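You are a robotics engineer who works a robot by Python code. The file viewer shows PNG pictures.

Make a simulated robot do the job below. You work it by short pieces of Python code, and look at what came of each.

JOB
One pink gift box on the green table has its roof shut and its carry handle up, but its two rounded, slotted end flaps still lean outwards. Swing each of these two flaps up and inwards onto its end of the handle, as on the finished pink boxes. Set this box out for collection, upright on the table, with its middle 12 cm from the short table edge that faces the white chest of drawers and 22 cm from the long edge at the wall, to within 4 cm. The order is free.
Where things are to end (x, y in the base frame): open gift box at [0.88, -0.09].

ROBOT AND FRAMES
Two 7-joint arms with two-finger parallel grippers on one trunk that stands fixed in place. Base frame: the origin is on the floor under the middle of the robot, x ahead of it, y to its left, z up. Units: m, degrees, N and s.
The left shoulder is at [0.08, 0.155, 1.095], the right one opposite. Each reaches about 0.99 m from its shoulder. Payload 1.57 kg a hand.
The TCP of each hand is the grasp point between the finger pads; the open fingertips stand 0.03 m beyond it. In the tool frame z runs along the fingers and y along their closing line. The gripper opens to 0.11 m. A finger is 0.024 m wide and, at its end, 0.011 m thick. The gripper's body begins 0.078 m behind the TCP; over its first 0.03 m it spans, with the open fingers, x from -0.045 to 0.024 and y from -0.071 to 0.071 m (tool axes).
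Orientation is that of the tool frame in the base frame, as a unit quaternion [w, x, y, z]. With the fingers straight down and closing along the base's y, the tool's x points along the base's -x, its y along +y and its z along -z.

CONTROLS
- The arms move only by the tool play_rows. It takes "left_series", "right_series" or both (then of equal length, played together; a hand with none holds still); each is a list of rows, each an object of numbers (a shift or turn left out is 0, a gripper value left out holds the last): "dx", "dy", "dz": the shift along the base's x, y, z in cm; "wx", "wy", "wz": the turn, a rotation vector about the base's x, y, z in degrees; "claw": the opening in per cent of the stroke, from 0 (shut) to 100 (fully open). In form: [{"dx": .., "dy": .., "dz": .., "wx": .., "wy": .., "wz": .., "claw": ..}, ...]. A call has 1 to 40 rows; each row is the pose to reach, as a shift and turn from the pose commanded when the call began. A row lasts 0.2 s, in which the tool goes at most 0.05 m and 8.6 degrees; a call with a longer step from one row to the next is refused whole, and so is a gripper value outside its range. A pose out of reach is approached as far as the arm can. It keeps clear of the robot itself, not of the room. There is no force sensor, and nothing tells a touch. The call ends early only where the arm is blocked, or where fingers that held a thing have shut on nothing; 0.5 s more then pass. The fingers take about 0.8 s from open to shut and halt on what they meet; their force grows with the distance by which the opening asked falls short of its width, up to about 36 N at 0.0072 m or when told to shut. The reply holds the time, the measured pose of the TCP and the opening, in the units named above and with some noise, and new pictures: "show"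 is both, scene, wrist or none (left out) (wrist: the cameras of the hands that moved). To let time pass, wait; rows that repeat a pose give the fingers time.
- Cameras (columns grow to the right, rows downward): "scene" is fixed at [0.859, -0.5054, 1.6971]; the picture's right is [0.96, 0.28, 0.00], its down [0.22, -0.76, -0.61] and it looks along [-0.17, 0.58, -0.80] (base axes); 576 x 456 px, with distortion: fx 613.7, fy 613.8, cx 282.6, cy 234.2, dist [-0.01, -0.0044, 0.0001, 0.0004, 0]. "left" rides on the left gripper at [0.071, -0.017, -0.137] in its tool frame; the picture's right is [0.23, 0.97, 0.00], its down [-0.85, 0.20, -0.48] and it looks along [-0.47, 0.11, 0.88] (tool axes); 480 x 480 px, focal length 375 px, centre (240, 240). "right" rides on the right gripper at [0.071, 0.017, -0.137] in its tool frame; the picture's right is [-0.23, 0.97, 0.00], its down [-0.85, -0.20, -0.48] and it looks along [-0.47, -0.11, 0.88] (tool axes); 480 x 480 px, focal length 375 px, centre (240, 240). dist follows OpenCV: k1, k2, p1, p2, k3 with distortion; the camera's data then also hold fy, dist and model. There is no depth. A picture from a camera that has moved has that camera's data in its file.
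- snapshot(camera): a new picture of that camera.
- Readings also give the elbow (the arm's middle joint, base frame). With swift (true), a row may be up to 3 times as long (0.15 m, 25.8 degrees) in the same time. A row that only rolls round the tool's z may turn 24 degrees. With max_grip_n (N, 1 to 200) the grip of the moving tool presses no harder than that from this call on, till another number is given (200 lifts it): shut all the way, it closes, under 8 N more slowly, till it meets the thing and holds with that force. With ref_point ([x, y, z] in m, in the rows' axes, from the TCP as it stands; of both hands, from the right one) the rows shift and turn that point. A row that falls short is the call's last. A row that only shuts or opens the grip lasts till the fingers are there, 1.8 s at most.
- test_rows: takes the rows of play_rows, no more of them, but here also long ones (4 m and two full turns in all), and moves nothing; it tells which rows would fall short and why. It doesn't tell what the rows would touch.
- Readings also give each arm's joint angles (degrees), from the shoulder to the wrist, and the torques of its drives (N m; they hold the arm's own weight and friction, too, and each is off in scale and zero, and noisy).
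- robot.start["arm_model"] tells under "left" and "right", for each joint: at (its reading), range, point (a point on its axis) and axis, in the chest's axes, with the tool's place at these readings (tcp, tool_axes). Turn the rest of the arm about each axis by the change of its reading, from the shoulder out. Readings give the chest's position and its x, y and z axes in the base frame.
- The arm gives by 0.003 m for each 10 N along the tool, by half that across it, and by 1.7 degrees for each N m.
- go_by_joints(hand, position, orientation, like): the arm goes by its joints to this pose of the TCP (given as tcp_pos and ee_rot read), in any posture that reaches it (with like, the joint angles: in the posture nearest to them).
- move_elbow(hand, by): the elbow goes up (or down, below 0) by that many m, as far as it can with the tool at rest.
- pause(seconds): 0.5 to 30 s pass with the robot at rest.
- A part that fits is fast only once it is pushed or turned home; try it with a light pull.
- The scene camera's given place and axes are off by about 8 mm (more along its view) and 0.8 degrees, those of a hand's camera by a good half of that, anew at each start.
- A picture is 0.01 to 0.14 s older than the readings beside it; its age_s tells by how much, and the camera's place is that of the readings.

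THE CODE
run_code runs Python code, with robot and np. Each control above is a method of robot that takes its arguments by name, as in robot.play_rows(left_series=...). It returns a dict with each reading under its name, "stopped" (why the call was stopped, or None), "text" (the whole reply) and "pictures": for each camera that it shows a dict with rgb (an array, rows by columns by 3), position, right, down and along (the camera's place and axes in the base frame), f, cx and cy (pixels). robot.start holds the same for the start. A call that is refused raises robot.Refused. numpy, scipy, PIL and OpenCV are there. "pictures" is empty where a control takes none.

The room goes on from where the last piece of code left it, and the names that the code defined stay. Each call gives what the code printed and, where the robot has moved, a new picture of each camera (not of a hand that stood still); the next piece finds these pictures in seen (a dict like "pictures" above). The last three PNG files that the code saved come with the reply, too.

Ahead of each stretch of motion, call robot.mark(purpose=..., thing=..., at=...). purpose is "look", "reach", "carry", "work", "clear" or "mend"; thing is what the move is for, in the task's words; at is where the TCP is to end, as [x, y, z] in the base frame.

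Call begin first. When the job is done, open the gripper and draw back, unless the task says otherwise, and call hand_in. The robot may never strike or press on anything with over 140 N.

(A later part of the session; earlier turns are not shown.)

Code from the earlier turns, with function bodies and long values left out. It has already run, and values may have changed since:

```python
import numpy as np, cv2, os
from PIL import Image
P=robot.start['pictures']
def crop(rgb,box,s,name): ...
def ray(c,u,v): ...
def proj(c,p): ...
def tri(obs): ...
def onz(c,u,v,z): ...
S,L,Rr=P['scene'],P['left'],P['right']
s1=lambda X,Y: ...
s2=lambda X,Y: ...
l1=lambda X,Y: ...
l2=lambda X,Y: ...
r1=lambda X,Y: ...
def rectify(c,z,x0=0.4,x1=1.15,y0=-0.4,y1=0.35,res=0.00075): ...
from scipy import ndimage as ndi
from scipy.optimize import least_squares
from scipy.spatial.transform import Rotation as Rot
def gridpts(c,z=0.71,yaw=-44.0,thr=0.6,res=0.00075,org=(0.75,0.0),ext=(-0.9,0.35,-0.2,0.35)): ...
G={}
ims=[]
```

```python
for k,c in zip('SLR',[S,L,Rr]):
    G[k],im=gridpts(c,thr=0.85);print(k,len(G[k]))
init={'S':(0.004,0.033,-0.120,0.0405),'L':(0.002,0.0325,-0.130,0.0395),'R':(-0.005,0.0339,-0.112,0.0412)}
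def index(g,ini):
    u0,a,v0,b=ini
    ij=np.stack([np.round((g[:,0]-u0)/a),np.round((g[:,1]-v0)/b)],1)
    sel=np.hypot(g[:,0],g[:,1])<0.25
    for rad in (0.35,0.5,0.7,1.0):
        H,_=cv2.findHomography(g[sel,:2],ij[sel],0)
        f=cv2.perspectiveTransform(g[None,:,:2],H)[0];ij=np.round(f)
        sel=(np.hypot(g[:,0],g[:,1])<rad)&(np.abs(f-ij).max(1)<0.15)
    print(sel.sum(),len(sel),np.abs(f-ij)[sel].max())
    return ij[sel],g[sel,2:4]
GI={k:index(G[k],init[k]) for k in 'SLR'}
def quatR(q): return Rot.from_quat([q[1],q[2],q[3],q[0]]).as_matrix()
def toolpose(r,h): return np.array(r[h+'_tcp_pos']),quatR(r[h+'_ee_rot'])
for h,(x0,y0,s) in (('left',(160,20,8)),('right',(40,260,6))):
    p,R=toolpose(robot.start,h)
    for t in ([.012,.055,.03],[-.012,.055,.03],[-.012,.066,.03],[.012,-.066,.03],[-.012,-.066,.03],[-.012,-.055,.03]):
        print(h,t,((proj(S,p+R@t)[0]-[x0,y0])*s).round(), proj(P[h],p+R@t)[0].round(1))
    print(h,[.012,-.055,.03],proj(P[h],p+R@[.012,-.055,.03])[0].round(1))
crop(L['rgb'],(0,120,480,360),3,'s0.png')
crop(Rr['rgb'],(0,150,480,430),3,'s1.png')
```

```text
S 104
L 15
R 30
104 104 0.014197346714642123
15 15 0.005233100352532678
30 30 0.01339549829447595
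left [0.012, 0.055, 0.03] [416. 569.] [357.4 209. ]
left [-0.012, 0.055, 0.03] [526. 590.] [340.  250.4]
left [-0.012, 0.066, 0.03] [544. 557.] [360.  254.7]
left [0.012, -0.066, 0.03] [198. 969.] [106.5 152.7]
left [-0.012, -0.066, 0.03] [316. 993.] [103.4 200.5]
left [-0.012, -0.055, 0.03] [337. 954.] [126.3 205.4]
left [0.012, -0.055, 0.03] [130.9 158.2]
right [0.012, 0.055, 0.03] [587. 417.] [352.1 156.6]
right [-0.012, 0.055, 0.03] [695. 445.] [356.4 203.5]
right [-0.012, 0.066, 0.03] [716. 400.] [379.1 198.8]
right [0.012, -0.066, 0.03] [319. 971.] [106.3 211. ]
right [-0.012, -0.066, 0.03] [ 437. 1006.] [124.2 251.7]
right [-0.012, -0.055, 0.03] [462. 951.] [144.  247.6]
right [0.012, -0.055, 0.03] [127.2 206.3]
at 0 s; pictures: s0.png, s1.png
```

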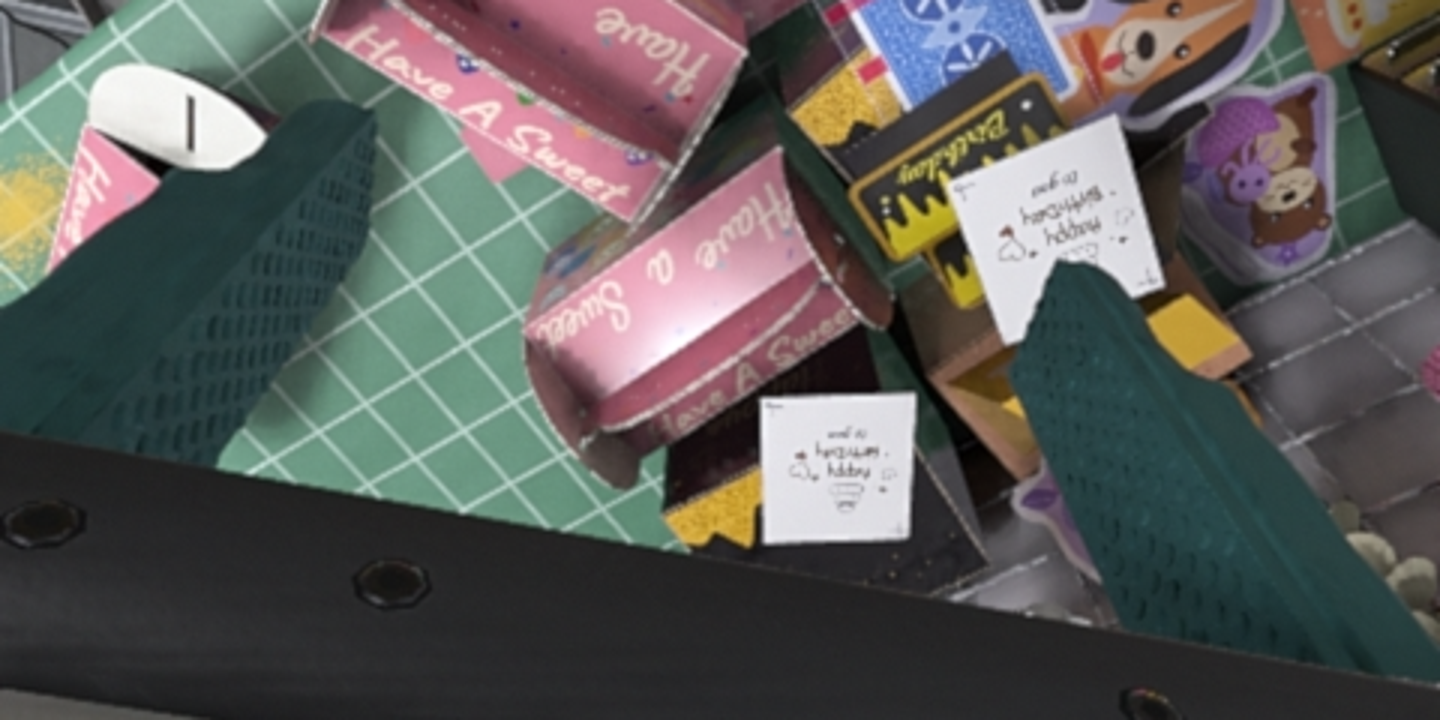

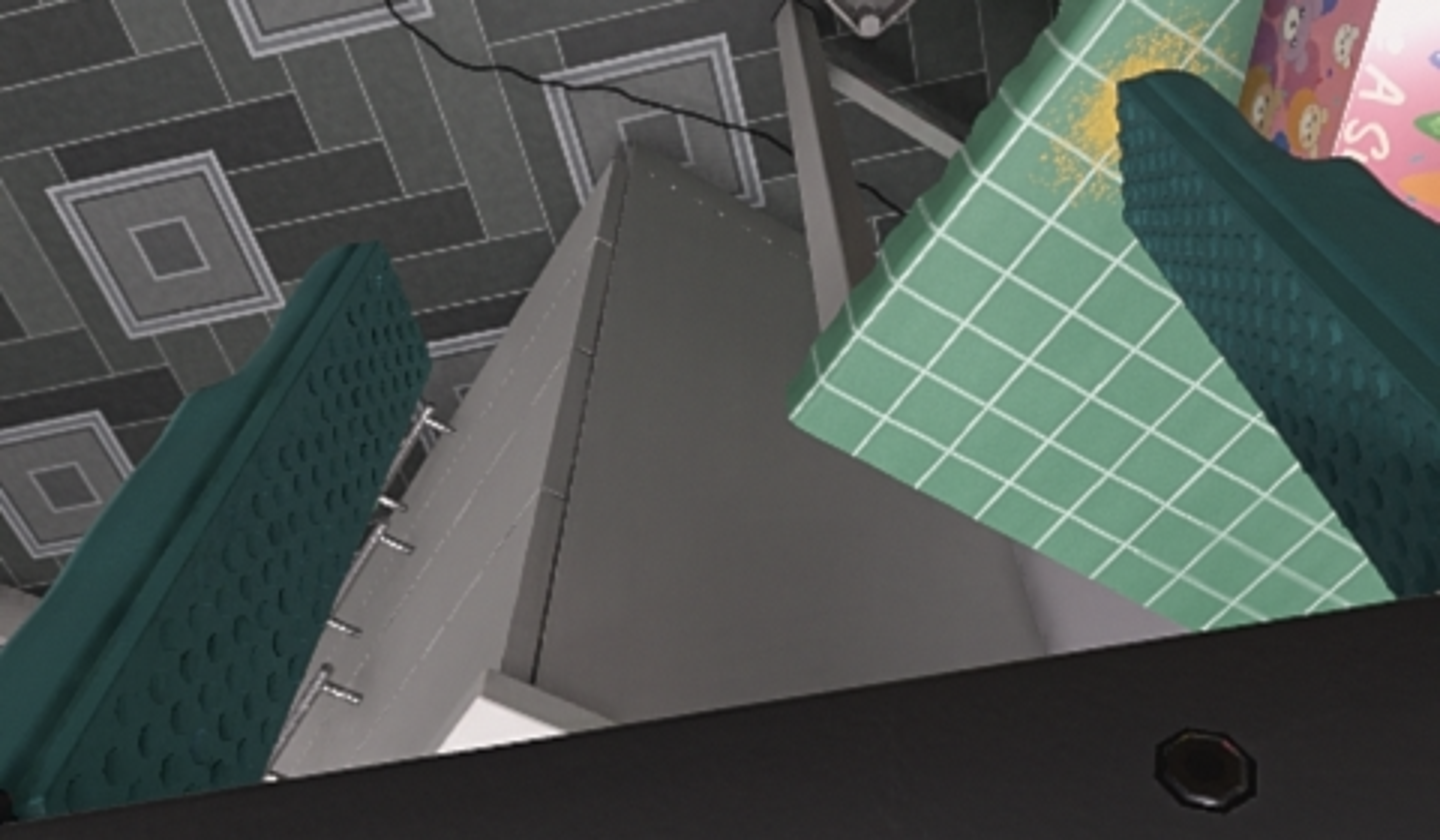

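```python
def corr(c,x):
    M=np.stack([c['right'],c['down'],c['along']],1)
    U,_,Vt=np.linalg.svd(M);M=U@Vt
    d=dict(c);d['position']=np.array(c['position'])+M@x[:3]
    M2=M@Rot.from_rotvec(x[3:6]).as_matrix()
    d['right'],d['down'],d['along']=M2.T
    return d
pl,Rl=toolpose(robot.start,'left');pr,Rrr=toolpose(robot.start,'right')
hw=0.0115
fing=[('L',pl+Rl@[hw,-.055,.03],(376/3,120+110/3)),('L',pl+Rl@[-hw,-.055,.03],(366/3,120+243/3)),
('L',pl+Rl@[hw,.055,.03],(1057/3,120+260/3)),('L',pl+Rl@[-hw,.055,.03],(1009/3,120+372/3)),
('R',pr+Rrr@[hw,-.055,.03],(380/3,150+241/3)),('R',pr+Rrr@[-hw,-.055,.03],(433/3,150+363/3)),
('R',pr+Rrr@[hw,.055,.03],(1118/3,150+82/3)),('R',pr+Rrr@[-hw,.055,.03],(1124/3,150+220/3)),
('S',pl+Rl@[hw,.055,.03],(160+459/8,20+551/8)),('S',pl+Rl@[-hw,.055,.03],(160+572/8,20+572/8)),
('S',pl+Rl@[hw,-.064,.03],(160+240/8,20+965/8)),('S',pl+Rl@[-hw,-.064,.03],(160+355/8,20+988/8)),
('S',pr+Rrr@[hw,-.064,.03],(40+362/6,260+1040/6)),('S',pr+Rrr@[-hw,-.064,.03],(40+480/6,260+1073/6)),
('S',pr+Rrr@[-hw,.055,.03],(40+740/6,260+481/6))]
ties=[[s1(220,448),l2(258,372),r1(918,472)],[s1(237,607),r1(773,424)],[s1(158,196),l2(572,288)],[s1(268,287),l2(572,455)],
[s2(328,797),l1(425,528)],[s2(642,458),l1(843,778)],[s2(832,617),l1(703,915)],[s2(682,850),l1(665,723)],
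[s2(890,72),l1(1220,1005)],[s2(892,243),l1(1013,1010)],[s2(1160,243),l1(1018,1205)],[s2(295,222),l1(1100,428)]]
nm=lambda c:'S' if c is S else 'L' if c is L else 'R'
def gridw(t,ij):
    x0,y0,z,yaw,a,b=t
    return np.array([x0,y0,z])+np.outer(ij[:,0]*a,[np.cos(yaw),np.sin(yaw),0])+np.outer(ij[:,1]*b,[-np.sin(yaw),np.cos(yaw),0])
def res(x,verbose=False):
    C={'S':corr(S,x[0:6]),'L':corr(L,x[6:12]),'R':corr(Rr,x[12:18])};r=[]
    for k in 'SLR':
        ij,uv=GI[k];e=(proj(C[k],gridw(x[18:24],ij))-uv);r+=list(e.ravel()/0.3)
        if verbose:print(k,'grid rms',e.std())
    for k,p,uv in fing:
        e=proj(C[k],p)[0]-uv;r+=list(e/(1.2 if k=='S' else 2))
        if verbose:print(k,e.round(1))
    for t in ties:
        ob=[(C[nm(c)],u,v) for c,u,v in t];p,_=tri(ob)
        e=np.concatenate([proj(c,p)[0]-[u,v] for c,u,v in ob]);r+=list(e/0.8)
        if verbose:print(p,e.round(1))
    r+=list(x[0:6]/[.008,.008,.02,.014,.014,.014])+list(x[6:12]/[.005,.005,.012,.008,.008,.008])+list(x[12:18]/[.005,.005,.012,.008,.008,.008])
    return np.array(r)
a=np.radians(-44)
x0=np.r_[np.zeros(18),0.75+0.004*np.cos(a)+0.12*np.sin(a),0.004*np.sin(a)-0.12*np.cos(a),0.71,a,0.033,0.0405]
sol=least_squares(res,x0,loss='soft_l1',x_scale=0.01);X=sol.x
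res(X,True);print(X[:18].reshape(3,6),X[18:],np.degrees(X[21]))
```

```text
S grid rms 0.06803399690818651
L grid rms 0.06309488233844156
R grid rms 0.11188453780030433
L [ 1.5 -0.4]
L [0.9 0.2]
L [-1.3 -1. ]
L [-1.3  1.2]
R [ 0.5 -0.7]
R [ 0.1 -0.1]
R [-2.3 -0.1]
R [-0.8  1.3]
S [-0.3 -0.2]
S [-0.7 -0.3]
S [ 0.5 -1.1]
S [ 0.7 -1.1]
S [ 0.1 -1.1]
S [-0.  -0.8]
S [-0.9  1.2]
[ 0.6417 -0.0434  0.7989] [-0.2  0.2  0.1 -0.1  0.3  0.3]
[ 0.6417 -0.0441  0.7207] [ 0.1 -0.2 -0.3  0. ]
[0.613  0.0041 0.8235] [ 0.1 -0.  -0.1 -0.1]
[ 0.6411 -0.0028  0.8058] [ 0. -0. -0. -0.]
[0.5887 0.0402 0.8027] [-0.1  0.   0.1  0.2]
[0.6335 0.162  0.802 ] [ 0.2 -0.1 -0.2 -0.3]
[0.6917 0.1293 0.7955] [-0.5  0.3  0.4  0.8]
[0.6609 0.0997 0.7197] [ 0.2 -0.1 -0.1 -0.3]
[0.6674 0.2831 0.8311] [-0.2  0.2  0.2  0.3]
[0.6827 0.2246 0.8312] [-0.2  0.2  0.3  0.4]
[0.7502 0.2426 0.8324] [ 0. -0. -0. -0.]
[0.5228 0.2081 0.8095] [-0.1  0.   0.1  0.2]
[[-0.0115 -0.0066  0.0274 -0.005  -0.0016  0.009 ]
 [ 0.0021  0.0018 -0.0021 -0.0012  0.0004  0.0048]
 [-0.0035 -0.0103  0.0134  0.0064 -0.0017  0.0001]] [ 0.6552 -0.0886  0.7194 -0.7849  0.0319  0.0392] -44.972586171076856
at 0 s; pictures: none, as the robot has not moved
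```

```python
CX={'scene':X[0:6],'left':X[6:12],'right':X[12:18]};ZT=X[20]
Sc,Lc,Rc=corr(S,X[0:6]),corr(L,X[6:12]),corr(Rr,X[12:18])
CC={'S':Sc,'L':Lc,'R':Rc}
def b2w(b,p):
    c,s=np.cos(b[2]),np.sin(b[2]);p=np.atleast_2d(np.array(p,float))
    return np.stack([b[0]+c*p[:,0]-s*p[:,1],b[1]+s*p[:,0]+c*p[:,1],ZT+p[:,2]],1)
def bres(x):
    b=x[:3];l,w,h,hr,a1,a2,si,so,lr=x[3:]
    fl=lambda sg,a,r:[sg*(l+r*np.sin(a)),0,h+r*np.cos(a)]
    O=[([-l,-w,h],s1(220,448)),([-l,-w,h],l2(258,372)),([-l,-w,h],r1(918,472)),([l,-w,h],s1(712,703)),([l,w,h],s1(868,437)),([-l,w,h],s1(393,195)),
    ([-l,-w,0],s1(237,607)),([-l,-w,0],r1(773,424)),([l,-w,0],s1(697,853)),([-lr,0,hr],s1(310,293)),([lr,0,hr],s1(783,530)),
    (fl(-1,a1,si),s1(268,287)),(fl(-1,a1,so),s1(158,196)),(fl(-1,a1,si),l2(572,455)),(fl(-1,a1,so),l2(572,288)),(fl(1,a2,si),s1(835,573)),(fl(1,a2,so),s1(952,588))]
    return np.concatenate([proj(CC[nm(c)],b2w(b,p))[0]-[u,v] for p,(c,u,v) in O])
so=least_squares(bres,[0.71,-0.02,-0.25,.066,.04,.08,.1,1,1,.02,.05,.066],x_scale=0.01)
print(so.x,np.degrees(so.x[[2,7,8]]),so.fun.round(1))
B0=so.x[:3].copy()
def onplane(c,u,v,p0,n):
    o,d=ray(c,u,v);return o+d*((p0-o)@n)/(d@n)
def w2b(b,p):
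    c,s=np.cos(b[2]),np.sin(b[2]);q=np.array(p)-[b[0],b[1],ZT]
    return np.array([c*q[0]+s*q[1],-s*q[0]+c*q[1],q[2]])
n=np.array([-np.sin(B0[2]),np.cos(B0[2]),0]);p0=b2w(B0,[0,0,0])[0]
for name,xy in dict(ear=(303,245),ear2=(325,248),notch=(343,268),top1=(400,263),top2=(480,295),topm=(560,333),top3=(690,405),notchR=(745,470),earR=(790,485),holeL=(405,315),holeR=(683,450),holetop=(550,368),holebot=(540,393)).items():
    print(name,w2b(B0,onplane(Sc,*s1(*xy)[1:],p0,n)))
l,w,h,hr,a1,a2,si,so_,lr=so.x[3:]
for sg,a,pts in((-1,a1,[(220,448),(160,385),(115,300),(100,240),(125,175),(170,135),(230,123),(300,140),(380,195)]),(1,a2,[(720,705),(800,708),(900,680),(970,620),(1002,540),(980,480),(920,445)])):
    p0=b2w(B0,[sg*l,0,h])[0];d=b2w(B0,[sg*(l+np.sin(a)),0,h+np.cos(a)])[0]-p0
    for xy in pts:
        q=onplane(Sc,*s1(*xy)[1:],p0,np.cross(d,n))-p0;print(sg,round(q@n,4),round(q@d,4))
print('corner wall',onz(Sc,1060/2,817/2,ZT),'wall edge',onz(Sc,868/2,580/2,ZT),'short edge',onz(Sc,920/2,905/2,ZT),onz(Rc,240+95/4,1160/4,ZT),onz(Rc,240+640/4,1440/4,ZT))
```

```text
[ 0.7138 -0.0215 -0.2502  0.0644  0.0391  0.0796  0.0949  1.0128  0.9629
  0.0126  0.0466  0.0621] [-14.3334  58.03    55.1698] [-0.2  0.2  0.  -0.2  0.3  0.3 -0.4  0.2  0.3 -0.4 -0.1  0.6  0.2 -0.1
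 -0.3 -0.3  0.3 -0.2  0.4 -0.1  0.3  0.1 -0.1  0.1  0.1 -0.1 -0.1 -0.2
 -0.  -0.  -0.2 -0.1 -0.1  0.1]
ear [-0.0638 -0.      0.1147]
ear2 [-0.0577 -0.      0.1183]
notch [-0.0531  0.      0.1133]
top1 [-0.0374  0.      0.1284]
top2 [-0.0165 -0.      0.1319]
topm [0.004  0.     0.1327]
top3 [ 0.0368 -0.      0.1295]
notchR [0.0512 0.     0.113 ]
earR [0.0622 0.     0.1163]
holeL [-0.0368  0.      0.106 ]
holeR [0.0357 0.     0.1081]
holetop [ 0.0014 -0.      0.115 ]
holebot [-0.0012  0.      0.1013]
-1 -0.0387 -0.0001
-1 -0.0363 0.0201
-1 -0.0274 0.0403
-1 -0.0184 0.0515
-1 -0.0017 0.0559
-1 0.0136 0.053
-1 0.0262 0.0431
-1 0.0349 0.0269
-1 0.0377 0.0031
1 -0.0387 0.003
1 -0.0361 0.0249
1 -0.0251 0.0467
1 -0.0073 0.056
1 0.0145 0.0526
1 0.0298 0.0378
1 0.0376 0.0158
corner wall [ 1.1197 -0.0254  0.7194] wall edge [0.942  0.1579 0.7194] short edge [ 1.0183 -0.1262  0.7194] [ 0.8544 -0.2876  0.7194] [ 1.0466 -0.0935  0.7194]
at 0 s; pictures: none, as the robot has not moved
```

```python
fl=lambda sg,a,r,y=0:[sg*(l+r*np.sin(a)),y,h+r*np.cos(a)]
def f1(x):
    b=x[:3];a1,a2,dz=x[3:]
    O=[([-l,-w,h],s2(328,797)),([-l,-w,h],l1(425,528)),([l,-w,h],s2(642,458)),([l,-w,h],l1(843,778)),([l,w,h],l1(995,548)),([-l,w,h],l1(565,255)),([-l,w,h],s2(84,648)),
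    (fl(-1,a1,so_),s2(197,612)),(fl(-1,a1,si),s2(200,685)),(fl(1,a2,so_),s2(507,288))]
    return np.concatenate([proj(CC[nm(c)],b2w(b,p)+[0,0,dz])[0]-[u,v] for p,(c,u,v) in O])
def f2(x):
    b=x[:3];a1,a2,dz=x[3:]
    O=[([l,-w,h],s2(832,617)),([l,-w,h],l1(703,915)),([-l,-w,h],s2(552,297)),([-l,-w,h],l1(1040,678)),([l,w,h],s2(1075,490)),([l,-w,0],s2(825,790)),
    (fl(1,a2,so_),s2(948,435)),(fl(1,a2,si),s2(950,514)),(fl(-1,a1,so_),s2(677,148))]
    return np.concatenate([proj(CC[nm(c)],b2w(b,p)+[0,0,dz])[0]-[u,v] for p,(c,u,v) in O])
F1=least_squares(f1,[0.575,0.115,1.2,-.2,-.2,0],x_scale=.01);F2=least_squares(f2,[0.67,0.2,-0.8,-.2,-.2,0],x_scale=.01)
for F in(F1,F2):print(F.x,np.degrees(F.x[2:5]),F.fun.round(1))
def boxlines(a1,a2):
    Ls=[[[-l,-w,h],[l,-w,h],[l,w,h],[-l,w,h],[-l,-w,h]],[[-lr,0,hr],[lr,0,hr]]]
    for sx in(-1,1):
        Ls.append([[sx*l,-w,h],[sx*lr,0,hr],[sx*l,w,h]])
    for sg,a in((-1,a1),(1,a2)):
        Ls.append([fl(sg,a,0.056*np.sin(t),w*np.cos(t)) for t in np.linspace(0,np.pi,30)]);Ls.append([fl(sg,a,si),fl(sg,a,so_)])
    hp=[(-.062,.095),(-.064,.115),(-.058,.118),(-.052,.113),(-.037,.129),(-.016,.132),(0,.1327)]
    hp=hp+[(-x,z) for x,z in hp[::-1]];Ls.append([[x,0,z] for x,z in hp])
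    return Ls
def overlay(c,box,s,name,items):
    x0,y0,x1,y1=box
    im=np.array(Image.fromarray(np.asarray(c['rgb']).astype(np.uint8)).crop(box).resize(((x1-x0)*s,(y1-y0)*s),Image.BICUBIC))
    for b,a1,a2,dz in items:
        for ln in boxlines(a1,a2):
            uv=(proj(c,b2w(b,ln)+[0,0,dz])-[x0,y0])*s
            cv2.polylines(im,[np.round(uv).astype(np.int32)],False,(0,255,255),1,cv2.LINE_AA)
    Image.fromarray(im).save(name)
its=[(B0,a1,a2,0),(F1.x[:3],*F1.x[3:]),(F2.x[:3],*F2.x[3:])]
overlay(Sc,(180,160,370,390),6,'s0.png',its);overlay(Lc,(0,40,320,300),4,'s1.png',its)
crop(L['rgb'],(165,155,305,295),8,'s2.png')
ch=onz(Rc,628/3,150+145/3,0);print('chest floor corner',ch)
for z in(.6,.7,.75,.8,.9):print(z,(proj(Rc,ch+[0,0,z])[0]-[0,150])*3)
wn=np.array([.7071,.7071,0]);wp=np.array([1.1197,-.0254,ZT])
hb=onplane(Sc,443,120,wp,wn);print('hook base',hb,'tip',onz(Sc,396,135,hb[2]))
sb=onplane(Sc,397,38,wp,wn);print('shelf',sb,onz(Sc,350,57,sb[2]))
```

```text
[ 0.5743  0.1152  1.2118 -0.0406 -0.0937  0.0021] [69.4318 -2.3244 -5.3707] [-0.1  0.1  1.4 -0.4  0.2  0.3 -0.3 -0.6 -0.5  0.3 -0.9  0.8  0.3 -0.6
 -0.9 -1.1  0.2  0.6 -0.2 -0.2]
[ 0.6675  0.1999 -0.6994 -0.1691 -0.0769 -0.0037] [-40.0699  -9.6916  -4.4086] [-0.7  0.7 -0.2  0.5 -0.2  0.5  0.3 -0.8 -0.1 -1.  -0.3  0.8  0.4 -0.7
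  0.3  0.8  1.3 -1. ]
chest floor corner [ 0.9599 -0.4558  0.    ]
0.6 [560.2401 488.8302]
0.7 [538.1331 601.0065]
0.75 [524.6451 669.448 ]
0.8 [509.0197 748.7352]
0.9 [468.9417 952.1005]
hook base [0.8814 0.2129 1.0709] tip [0.8211 0.1644 1.0709]
shelf [0.7915 0.3028 1.131 ] [0.7339 0.2406 1.131 ]
at 0 s; pictures: s0.png, s1.png, s2.png
```

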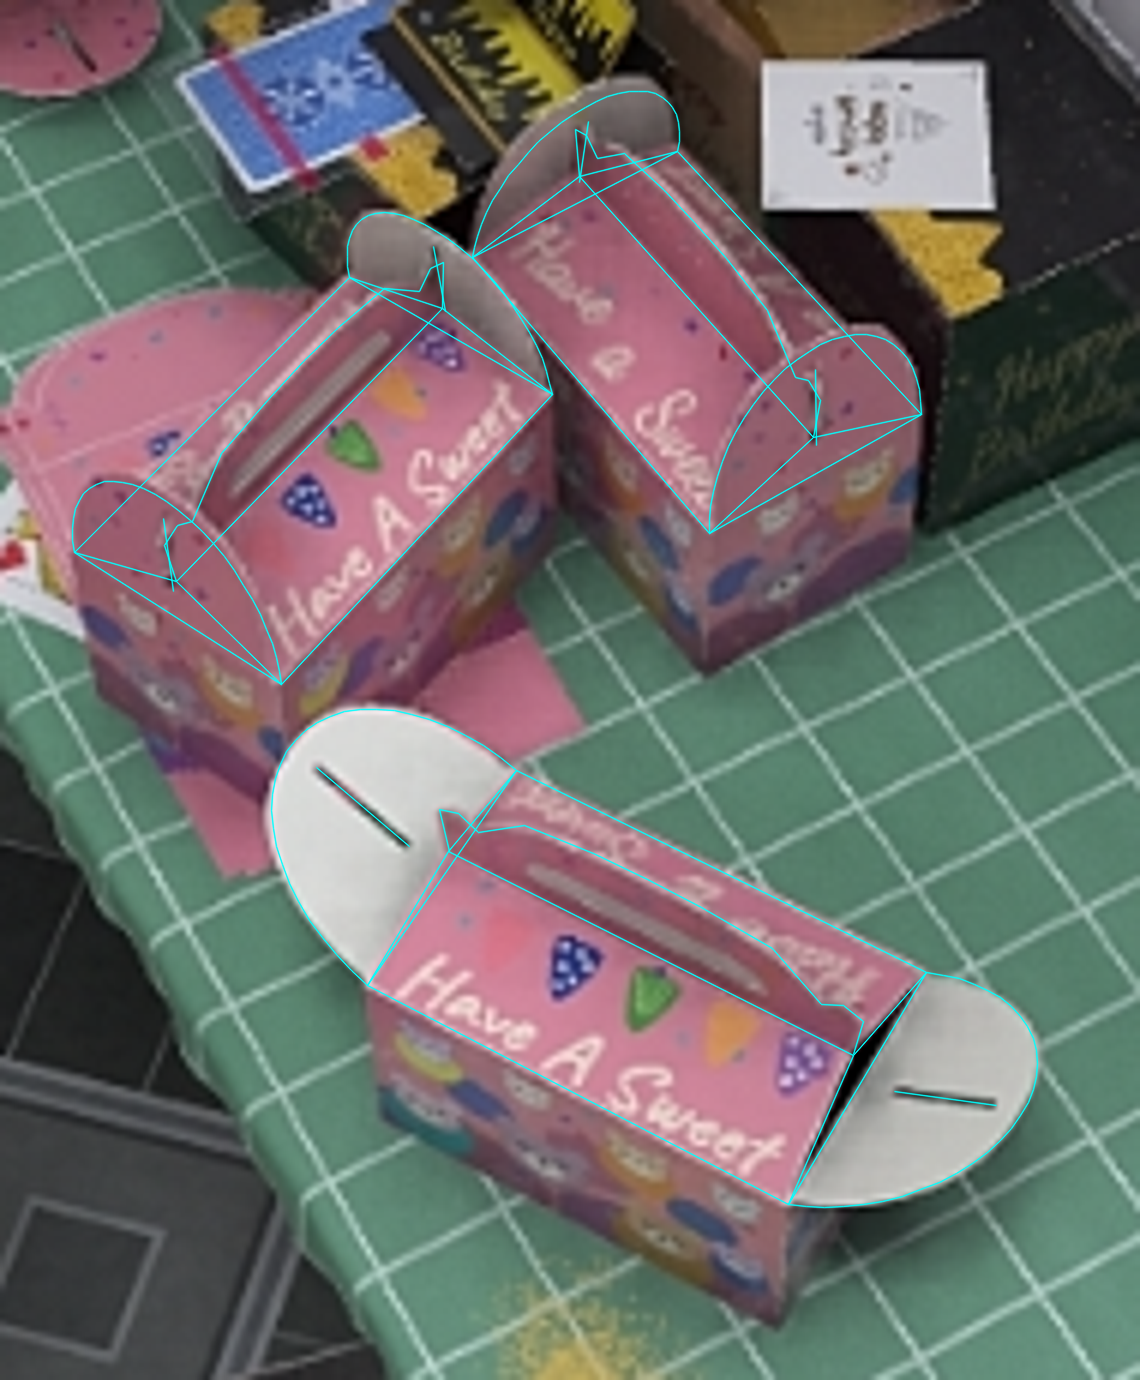

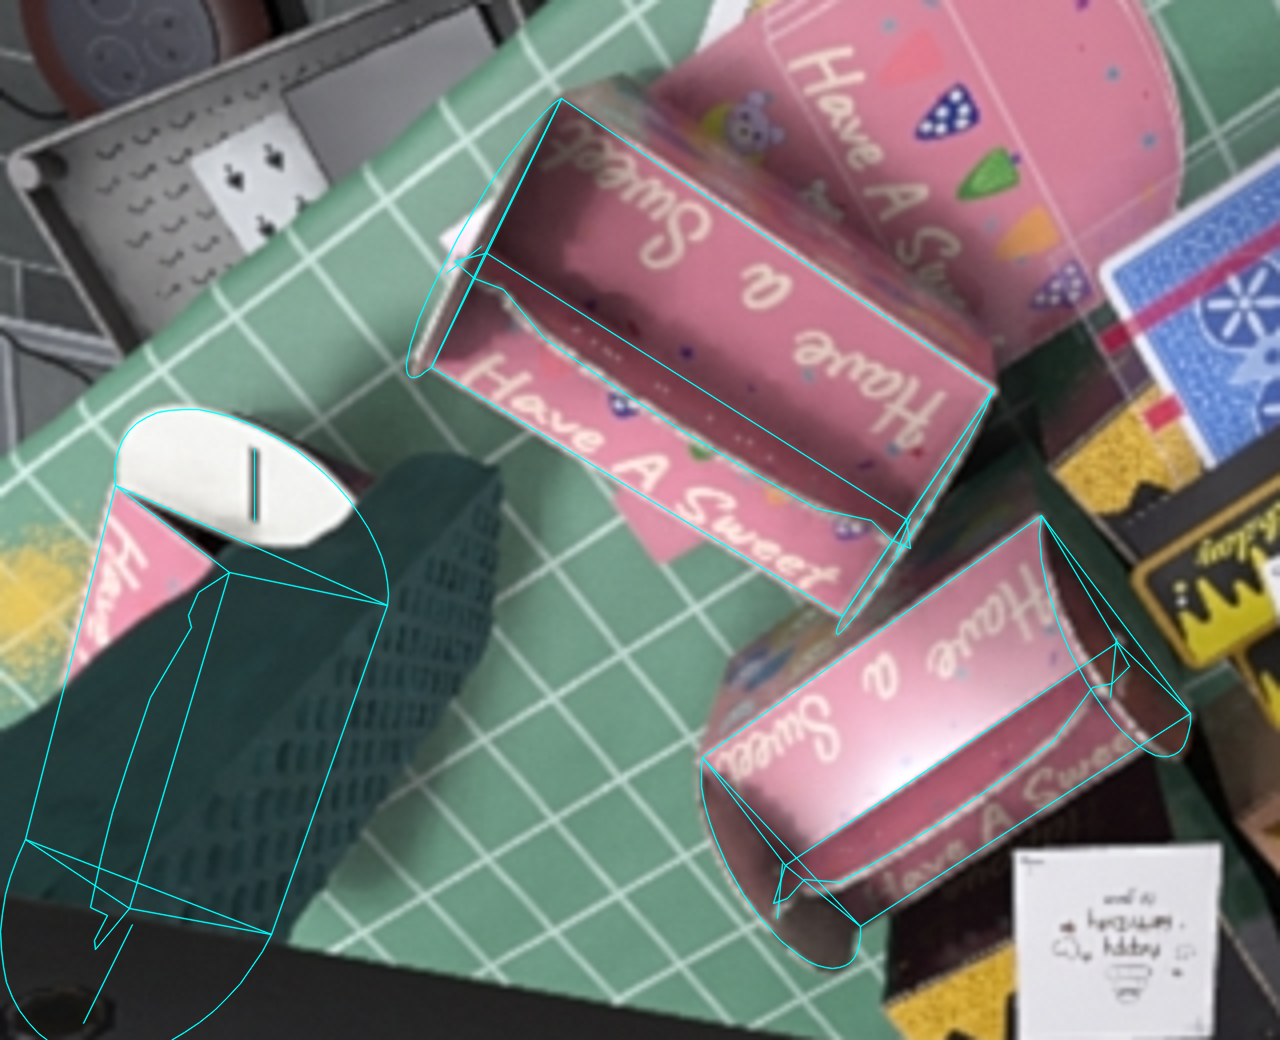

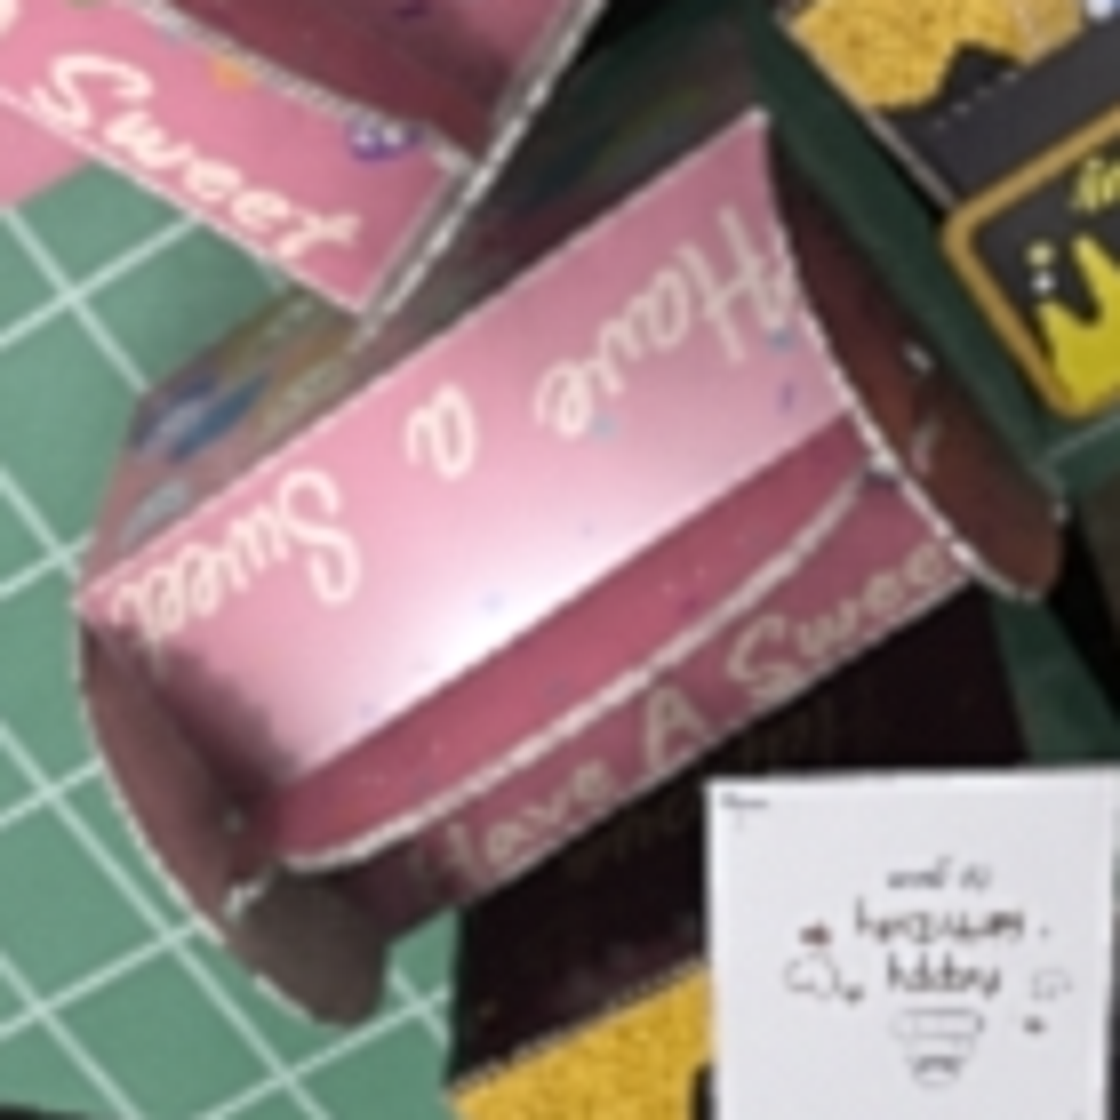

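```python
for xy in [(375,110),(335,100),(300,108),(265,150),(225,170),(175,172),(100,230),(50,280),(0,305)]:
    q=onplane(Lc,xy[0]/3,120+xy[1]/3,pl+Rl@[.012,0,0],Rl[:,0]);print((Rl.T@(q-pl)).round(4))
def Rz(a): return Rot.from_rotvec([0,0,a]).as_matrix()
def toolR(yaw,lean,roll=0):
    t=np.radians(lean)
    M=np.array([[-np.cos(t),0,-np.sin(t)],[0,1,0],[np.sin(t),0,-np.cos(t)]]).T
    return Rz(yaw)@Rot.from_rotvec([np.radians(roll),0,0]).as_matrix()@M
cmd={'left':toolpose(robot.start,'left'),'right':toolpose(robot.start,'right')}
def rows(hand,poses,claws=None):
    p0,R0=cmd[hand];out=[]
    for i,(p,R) in enumerate(poses):
        d=(p-p0)*100;wv=np.degrees(Rot.from_matrix(R@R0.T).as_rotvec())
        r=dict(dx=float(d[0]),dy=float(d[1]),dz=float(d[2]),wx=float(wv[0]),wy=float(wv[1]),wz=float(wv[2]))
        if claws is not None and claws[i] is not None:r['claw']=float(claws[i])
        out.append(r)
    return out
RT=0.055
def pushpose(b,sg,a,s,lean,roll=0,off=(0,0)):
    a=np.radians(a);t=np.radians(lean);R=toolR(b[2],lean,roll)
    if sg<0 and a<t: ref=np.array(fl(sg,a,RT-s))
    else: ref=np.array(fl(sg,a,RT))+s*np.array([np.sin(t),0,-np.cos(t)])
    ref=ref+[sg*off[0],0,off[1]]
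    return b2w(b,ref)[0]-R@[sg*0.012,0,0.03],R
for lean in(5,8,10,13):
    pr_=[pushpose(B0,1,55,.018,lean,off=(.012,.05)),pushpose(B0,1,55,.018,lean,off=(.008,-.008)),pushpose(B0,1,20,.016,lean),pushpose(B0,1,-10,.014,lean)]
    pl_=[pushpose(B0,-1,58,.016,35,10,off=(.025,.05)),pushpose(B0,-1,58,.016,35,10,off=(.018,-.002)),pushpose(B0,-1,20,.014,35,10),pushpose(B0,-1,-10,.012,35,10)]
    print(lean,robot.test_rows(left_series=rows('left',pl_),right_series=rows('right',pr_))['text'])
```

```text
[ 0.012  -0.0552  0.0275]
[ 0.012  -0.0614  0.0281]
[ 0.012  -0.0645  0.0214]
[ 0.012  -0.063   0.0028]
[ 0.012  -0.0648 -0.0063]
[ 0.012  -0.0693 -0.01  ]
[ 0.012  -0.0693 -0.0286]
[ 0.012  -0.0683 -0.0409]
[ 0.012  -0.0696 -0.0471]
5 right hand would fall short: row 1 (row 1: the arm is stretched; short by 0.006 m and 0.0 degrees; another posture of the arm reaches the last pose)
8 every row is in reach
10 every row is in reach
13 every row is in reach
at 0 s; pictures: scene
```

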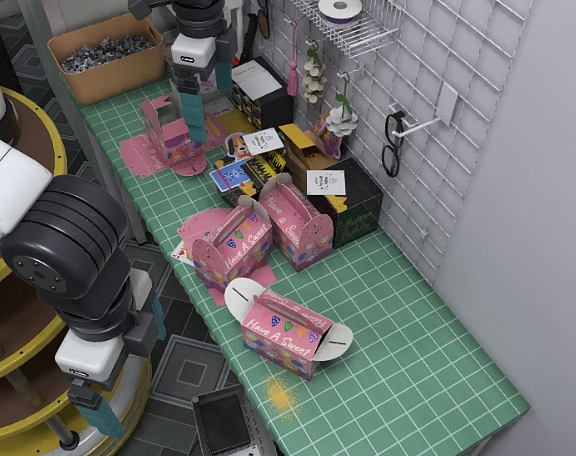

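```python
from scipy.spatial import cKDTree
def cub(x,y,z,st=0.004):
    g=np.stack(np.meshgrid(*[np.linspace(a,b,max(2,int(abs(b-a)/st)+1)) for a,b in(x,y,z)]),-1).reshape(-1,3);return g
def handpts(gap,hand):
    g=gap/2;cy=-.017 if hand=='left' else .017
    pts=[cub((-.012,.012),(s*g,s*(g+.011)),(-.006,.03),.003) for s in(-1,1)]+[cub((-.012,.012),(s*g,s*(g+.016)),(-.06,-.006)) for s in(-1,1)]+[cub((-.014,.014),(s*g,s*(g+.025)),(-.08,-.055)) for s in(-1,1)]
    pts+=[cub((-.045,.03),(-.071,.071),(-.14,-.078),.008),cub((-.055,-.03),(-.025,.025),(-.14,-.078),.008),cub((.04,.105),(cy-.03,cy+.03),(-.175,-.12),.008),cub((-.05,.05),(-.055,.055),(-.29,-.14),.01)]
    return np.vstack(pts)
def boxpts(b,a1,a2):
    pts=[cub((-l,l),(-w,w),(0,h+.003)),cub((-lr,lr),(-w/2,w/2),(h,hr-.003)),cub((-.045,.045),(-.001,.001),(hr,.133)),cub((-l,l),(-.001,.001),(hr,.118))]
    for sg,a in((-1,a1),(1,a2)):
        pts.append(np.array([fl(sg,a,k*0.057*np.sin(t),k*w*np.cos(t)) for t in np.linspace(0,np.pi,61) for k in np.linspace(.1,1,14)]))
    return b2w(b,np.vstack(pts))
fin=cKDTree(np.vstack([boxpts(F1.x[:3],-.1,-.1)+[0,0,.003],boxpts(F2.x[:3],-.1,-.1)]));own=cKDTree(boxpts(B0,a1,a2))
def bez(Ps,t):
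    Ps=[np.array(p,float) for p in Ps]
    while len(Ps)>1:Ps=[(1-t)*a+t*b for a,b in zip(Ps[:-1],Ps[1:])]
    return Ps[0]
sm=lambda t:(lambda u:u*u*(3-2*u))(np.clip(t,0,1))
def slerp(R0,R1,t): return Rot.from_rotvec(t*Rot.from_matrix(R1@R0.T).as_rotvec()).as_matrix()@R0
def path(A,Bp,ctrl,n,r0=0,r1=0.8):
    return [(bez([A[0],*ctrl,Bp[0]],sm(i/n)),slerp(A[1],Bp[1],sm((i/n-r0)/(r1-r0)))) for i in range(1,n+1)]
LL,LROLL,RL=36,8,10
Lst=pushpose(B0,-1,58,.016,LL,LROLL,off=(.008,-.005));Rst=pushpose(B0,1,55,.018,RL,off=(.007,-.004))
n=16
pL=path(cmd['left'],Lst,[cmd['left'][0]+[-.01,-.10,-.04],Lst[0]-0.12*Lst[1][:,2]],n)
pR=path(cmd['right'],Rst,[cmd['right'][0]+[.10,.09,-.07],Rst[0]+[0.002,-0.012,0.09]],n)
cl=[100+(13-100)*sm(i/9) for i in range(1,n+1)]
def check(pL,pR,clL,clR,own):
    for i in range(len(pL)):
        A=pL[i][0]+handpts(clL[i]*.0011,'left')@pL[i][1].T;Bq=pR[i][0]+handpts(clR[i]*.0011,'right')@pR[i][1].T
        print(i,pL[i][0].round(3),pR[i][0].round(3),'L fin %.3f own %.3f | R fin %.3f own %.3f | LR %.3f'%(fin.query(A)[0].min(),own.query(A)[0].min(),fin.query(Bq)[0].min(),own.query(Bq)[0].min(),cKDTree(A).query(Bq)[0].min()))
check(pL,pR,cl,cl,own)
print(max(np.linalg.norm(np.diff([p for p,_ in q],axis=0),axis=1).max() for q in(pL,pR)))
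print(robot.test_rows(left_series=rows('left',pL,cl),right_series=rows('right',pR,cl))['text'])
check([pushpose(B0,-1,-10,.013,LL,LROLL)],[pushpose(B0,1,-10,.013,RL)],[13],[13],own)
```

```text
0 [0.539 0.17  1.067] [ 0.602 -0.256  1.053] L fin 0.183 own 0.235 | R fin 0.299 own 0.255 | LR 0.272
1 [0.538 0.161 1.063] [ 0.612 -0.248  1.046] L fin 0.179 own 0.229 | R fin 0.293 own 0.245 | LR 0.263
2 [0.537 0.147 1.056] [ 0.627 -0.234  1.036] L fin 0.170 own 0.221 | R fin 0.283 own 0.231 | LR 0.237
3 [0.534 0.13  1.045] [ 0.648 -0.217  1.023] L fin 0.158 own 0.209 | R fin 0.272 own 0.211 | LR 0.206
4 [0.532 0.111 1.031] [ 0.673 -0.196  1.008] L fin 0.143 own 0.194 | R fin 0.261 own 0.188 | LR 0.174
5 [0.53  0.091 1.013] [ 0.7   -0.173  0.992] L fin 0.124 own 0.175 | R fin 0.252 own 0.161 | LR 0.137
6 [0.529 0.073 0.992] [ 0.728 -0.15   0.974] L fin 0.103 own 0.154 | R fin 0.246 own 0.132 | LR 0.120
7 [0.529 0.056 0.969] [ 0.756 -0.127  0.955] L fin 0.081 own 0.131 | R fin 0.244 own 0.102 | LR 0.129
8 [0.532 0.042 0.944] [ 0.781 -0.106  0.936] L fin 0.056 own 0.107 | R fin 0.232 own 0.077 | LR 0.142
9 [0.537 0.03  0.919] [ 0.801 -0.089  0.917] L fin 0.033 own 0.082 | R fin 0.218 own 0.059 | LR 0.155
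10 [0.544 0.022 0.895] [ 0.817 -0.075  0.898] L fin 0.018 own 0.059 | R fin 0.208 own 0.036 | LR 0.162
11 [0.553 0.016 0.873] [ 0.827 -0.065  0.88 ] L fin 0.017 own 0.036 | R fin 0.190 own 0.017 | LR 0.162
12 [0.563 0.013 0.854] [ 0.833 -0.058  0.865] L fin 0.015 own 0.017 | R fin 0.175 own 0.007 | LR 0.156
13 [0.572 0.011 0.84 ] [ 0.836 -0.055  0.852] L fin 0.012 own 0.008 | R fin 0.165 own 0.007 | LR 0.149
14 [0.578 0.01  0.83 ] [ 0.836 -0.053  0.843] L fin 0.011 own 0.008 | R fin 0.158 own 0.006 | LR 0.143
15 [0.58  0.01  0.827] [ 0.836 -0.053  0.84 ] L fin 0.011 own 0.008 | R fin 0.156 own 0.005 | LR 0.141
0.04086762759959667
every row is in reach
0 [ 0.631 -0.003  0.857] [ 0.776 -0.037  0.872] L fin 0.053 own 0.006 | R fin 0.150 own 0.007 | LR 0.030
at 0 s; pictures: scene
```

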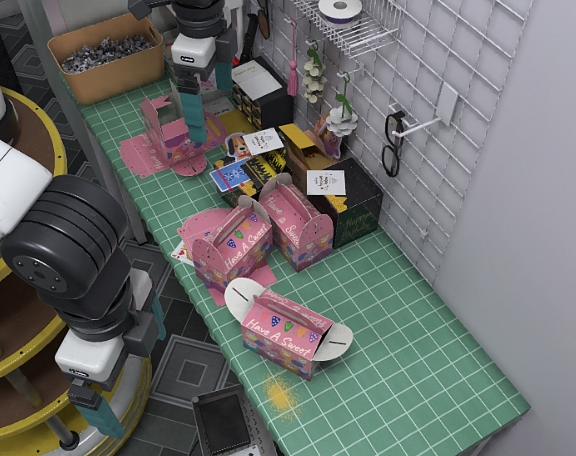

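```python
LL=39
Lst=pushpose(B0,-1,58,.016,LL,LROLL,off=(.008,-.006));Rst=pushpose(B0,1,55,.018,RL,off=(.009,-.005))
pL=path(cmd['left'],Lst,[cmd['left'][0]+[-.01,-.12,-.03],Lst[0]-0.12*Lst[1][:,2]+[0,-.012,0]],n)
pR=path(cmd['right'],Rst,[cmd['right'][0]+[.10,.09,-.07],Rst[0]+[0.004,-0.012,0.085]],n)
check(pL[9:],pR[9:],cl[9:],cl[9:],own)
def play(pL=None,pR=None,clL=None,clR=None,**kw):
    a={}
    if pL:a['left_series']=rows('left',pL,clL)
    if pR:a['right_series']=rows('right',pR,clR)
    t=robot.test_rows(**a)['text']
    assert 'every row is in reach' in t,t
    r=robot.play_rows(**a,**kw)
    for hnd,q in(('left',pL),('right',pR)):
        if q:
            m=toolpose(r,hnd);print(hnd,'err mm',((m[0]-q[-1][0])*1000).round(1),'deg',np.degrees(Rot.from_matrix(m[1]@q[-1][1].T).as_rotvec()).round(2))
            cmd[hnd]=q[-1] if not r['stopped'] else m
    print(r['text']);return r
robot.mark(purpose='reach',thing='the two end flaps of the open gift box',at=[float(v) for v in Rst[0]])
r=play(pL,pR,cl,cl)
```

```text
0 [0.535 0.022 0.918] [ 0.804 -0.089  0.914] L fin 0.036 own 0.083 | R fin 0.217 own 0.055 | LR 0.162
1 [0.542 0.015 0.893] [ 0.819 -0.075  0.895] L fin 0.024 own 0.059 | R fin 0.208 own 0.032 | LR 0.169
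2 [0.551 0.012 0.87 ] [ 0.83  -0.065  0.878] L fin 0.021 own 0.036 | R fin 0.189 own 0.015 | LR 0.169
3 [0.562 0.01  0.852] [ 0.835 -0.059  0.862] L fin 0.017 own 0.016 | R fin 0.174 own 0.009 | LR 0.164
4 [0.571 0.01  0.837] [ 0.838 -0.055  0.85 ] L fin 0.013 own 0.008 | R fin 0.164 own 0.009 | LR 0.157
5 [0.578 0.01  0.828] [ 0.838 -0.054  0.842] L fin 0.011 own 0.009 | R fin 0.158 own 0.007 | LR 0.151
6 [0.58  0.01  0.825] [ 0.838 -0.053  0.839] L fin 0.011 own 0.009 | R fin 0.156 own 0.007 | LR 0.148
left err mm [-2.4  1.2  2.3] deg [-0.05  0.32  0.04]
right err mm [ 0.1 -0.2  0.8] deg [-0.16 -0.03  0.26]
time: 4.9
left_tcp_pos: [0.5779, 0.0115, 0.8276]
left_ee_rot: [0.336, 0.14, 0.931, 0.023]
left_grip_width: 0.0147
left_joint angles: [-9.9, 45.9, 10.0, 132.1, -148.1, 41.0, 141.7]
left_joint torques: [-1.63, -26.11, 1.11, -2.69, -0.13, 0.57, 0.01]
left_elbow: [0.3813, 0.1347, 1.346]
right_tcp_pos: [0.8381, -0.0534, 0.8402]
right_ee_rot: [0.087, 0.122, 0.989, -0.012]
right_grip_width: 0.0137
right_joint angles: [-10.7, 73.5, -6.1, 40.4, -8.6, 58.3, 26.7]
right_joint torques: [-2.49, -32.1, 0.12, -10.59, 0.0, -0.07, 0.24]
right_elbow: [0.4618, -0.1022, 1.1764]
left joints allow a turn about the tool's z of: [340.0, -120.0]
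right joints allow a turn about the tool's z of: [160.0, -210.0]
chest position: [0.0844, 0.0001, 1.0954]
chest axes: [[1.0, 0.0, -0.004], [0.0, 1.0, -0.0001], [0.004, 0.0001, 1.0]]
at 5 s; pictures: scene, right, left
```

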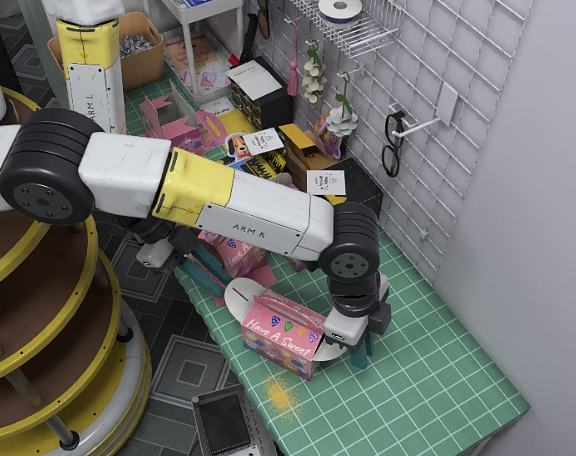

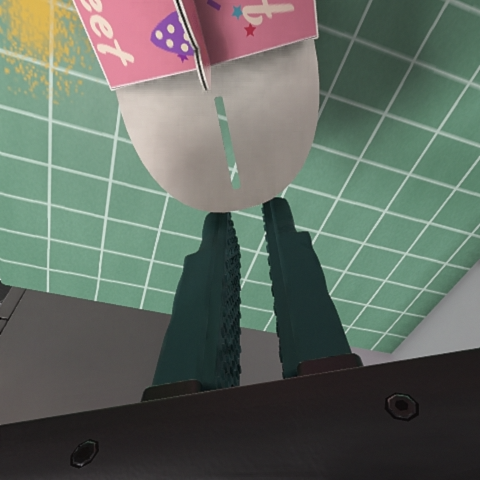

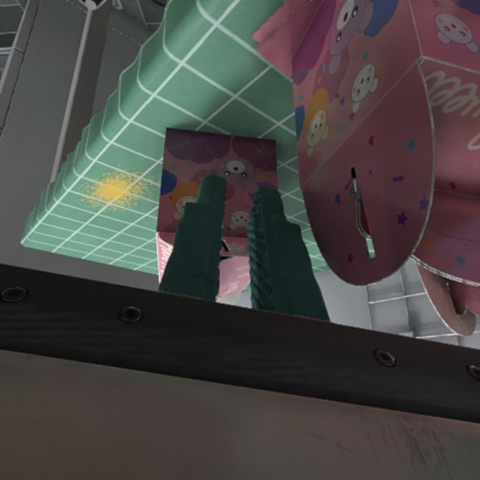

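```python
V1={k:corr(seen[k],CX[k]) for k in seen}
overlay(V1['right'],(60,0,400,300),3,'s0.png',its[:1])
v=dict(V1['left']);v['rgb']=np.clip(255*(np.asarray(v['rgb'])/255.)**0.6,0,255)
overlay(v,(130,40,460,330),4,'s1.png',its[:2])
overlay(V1['scene'],(160,220,400,400),5,'s2.png',its[:1])
```

```text
at 5 s; pictures: s0.png, s1.png, s2.png
```

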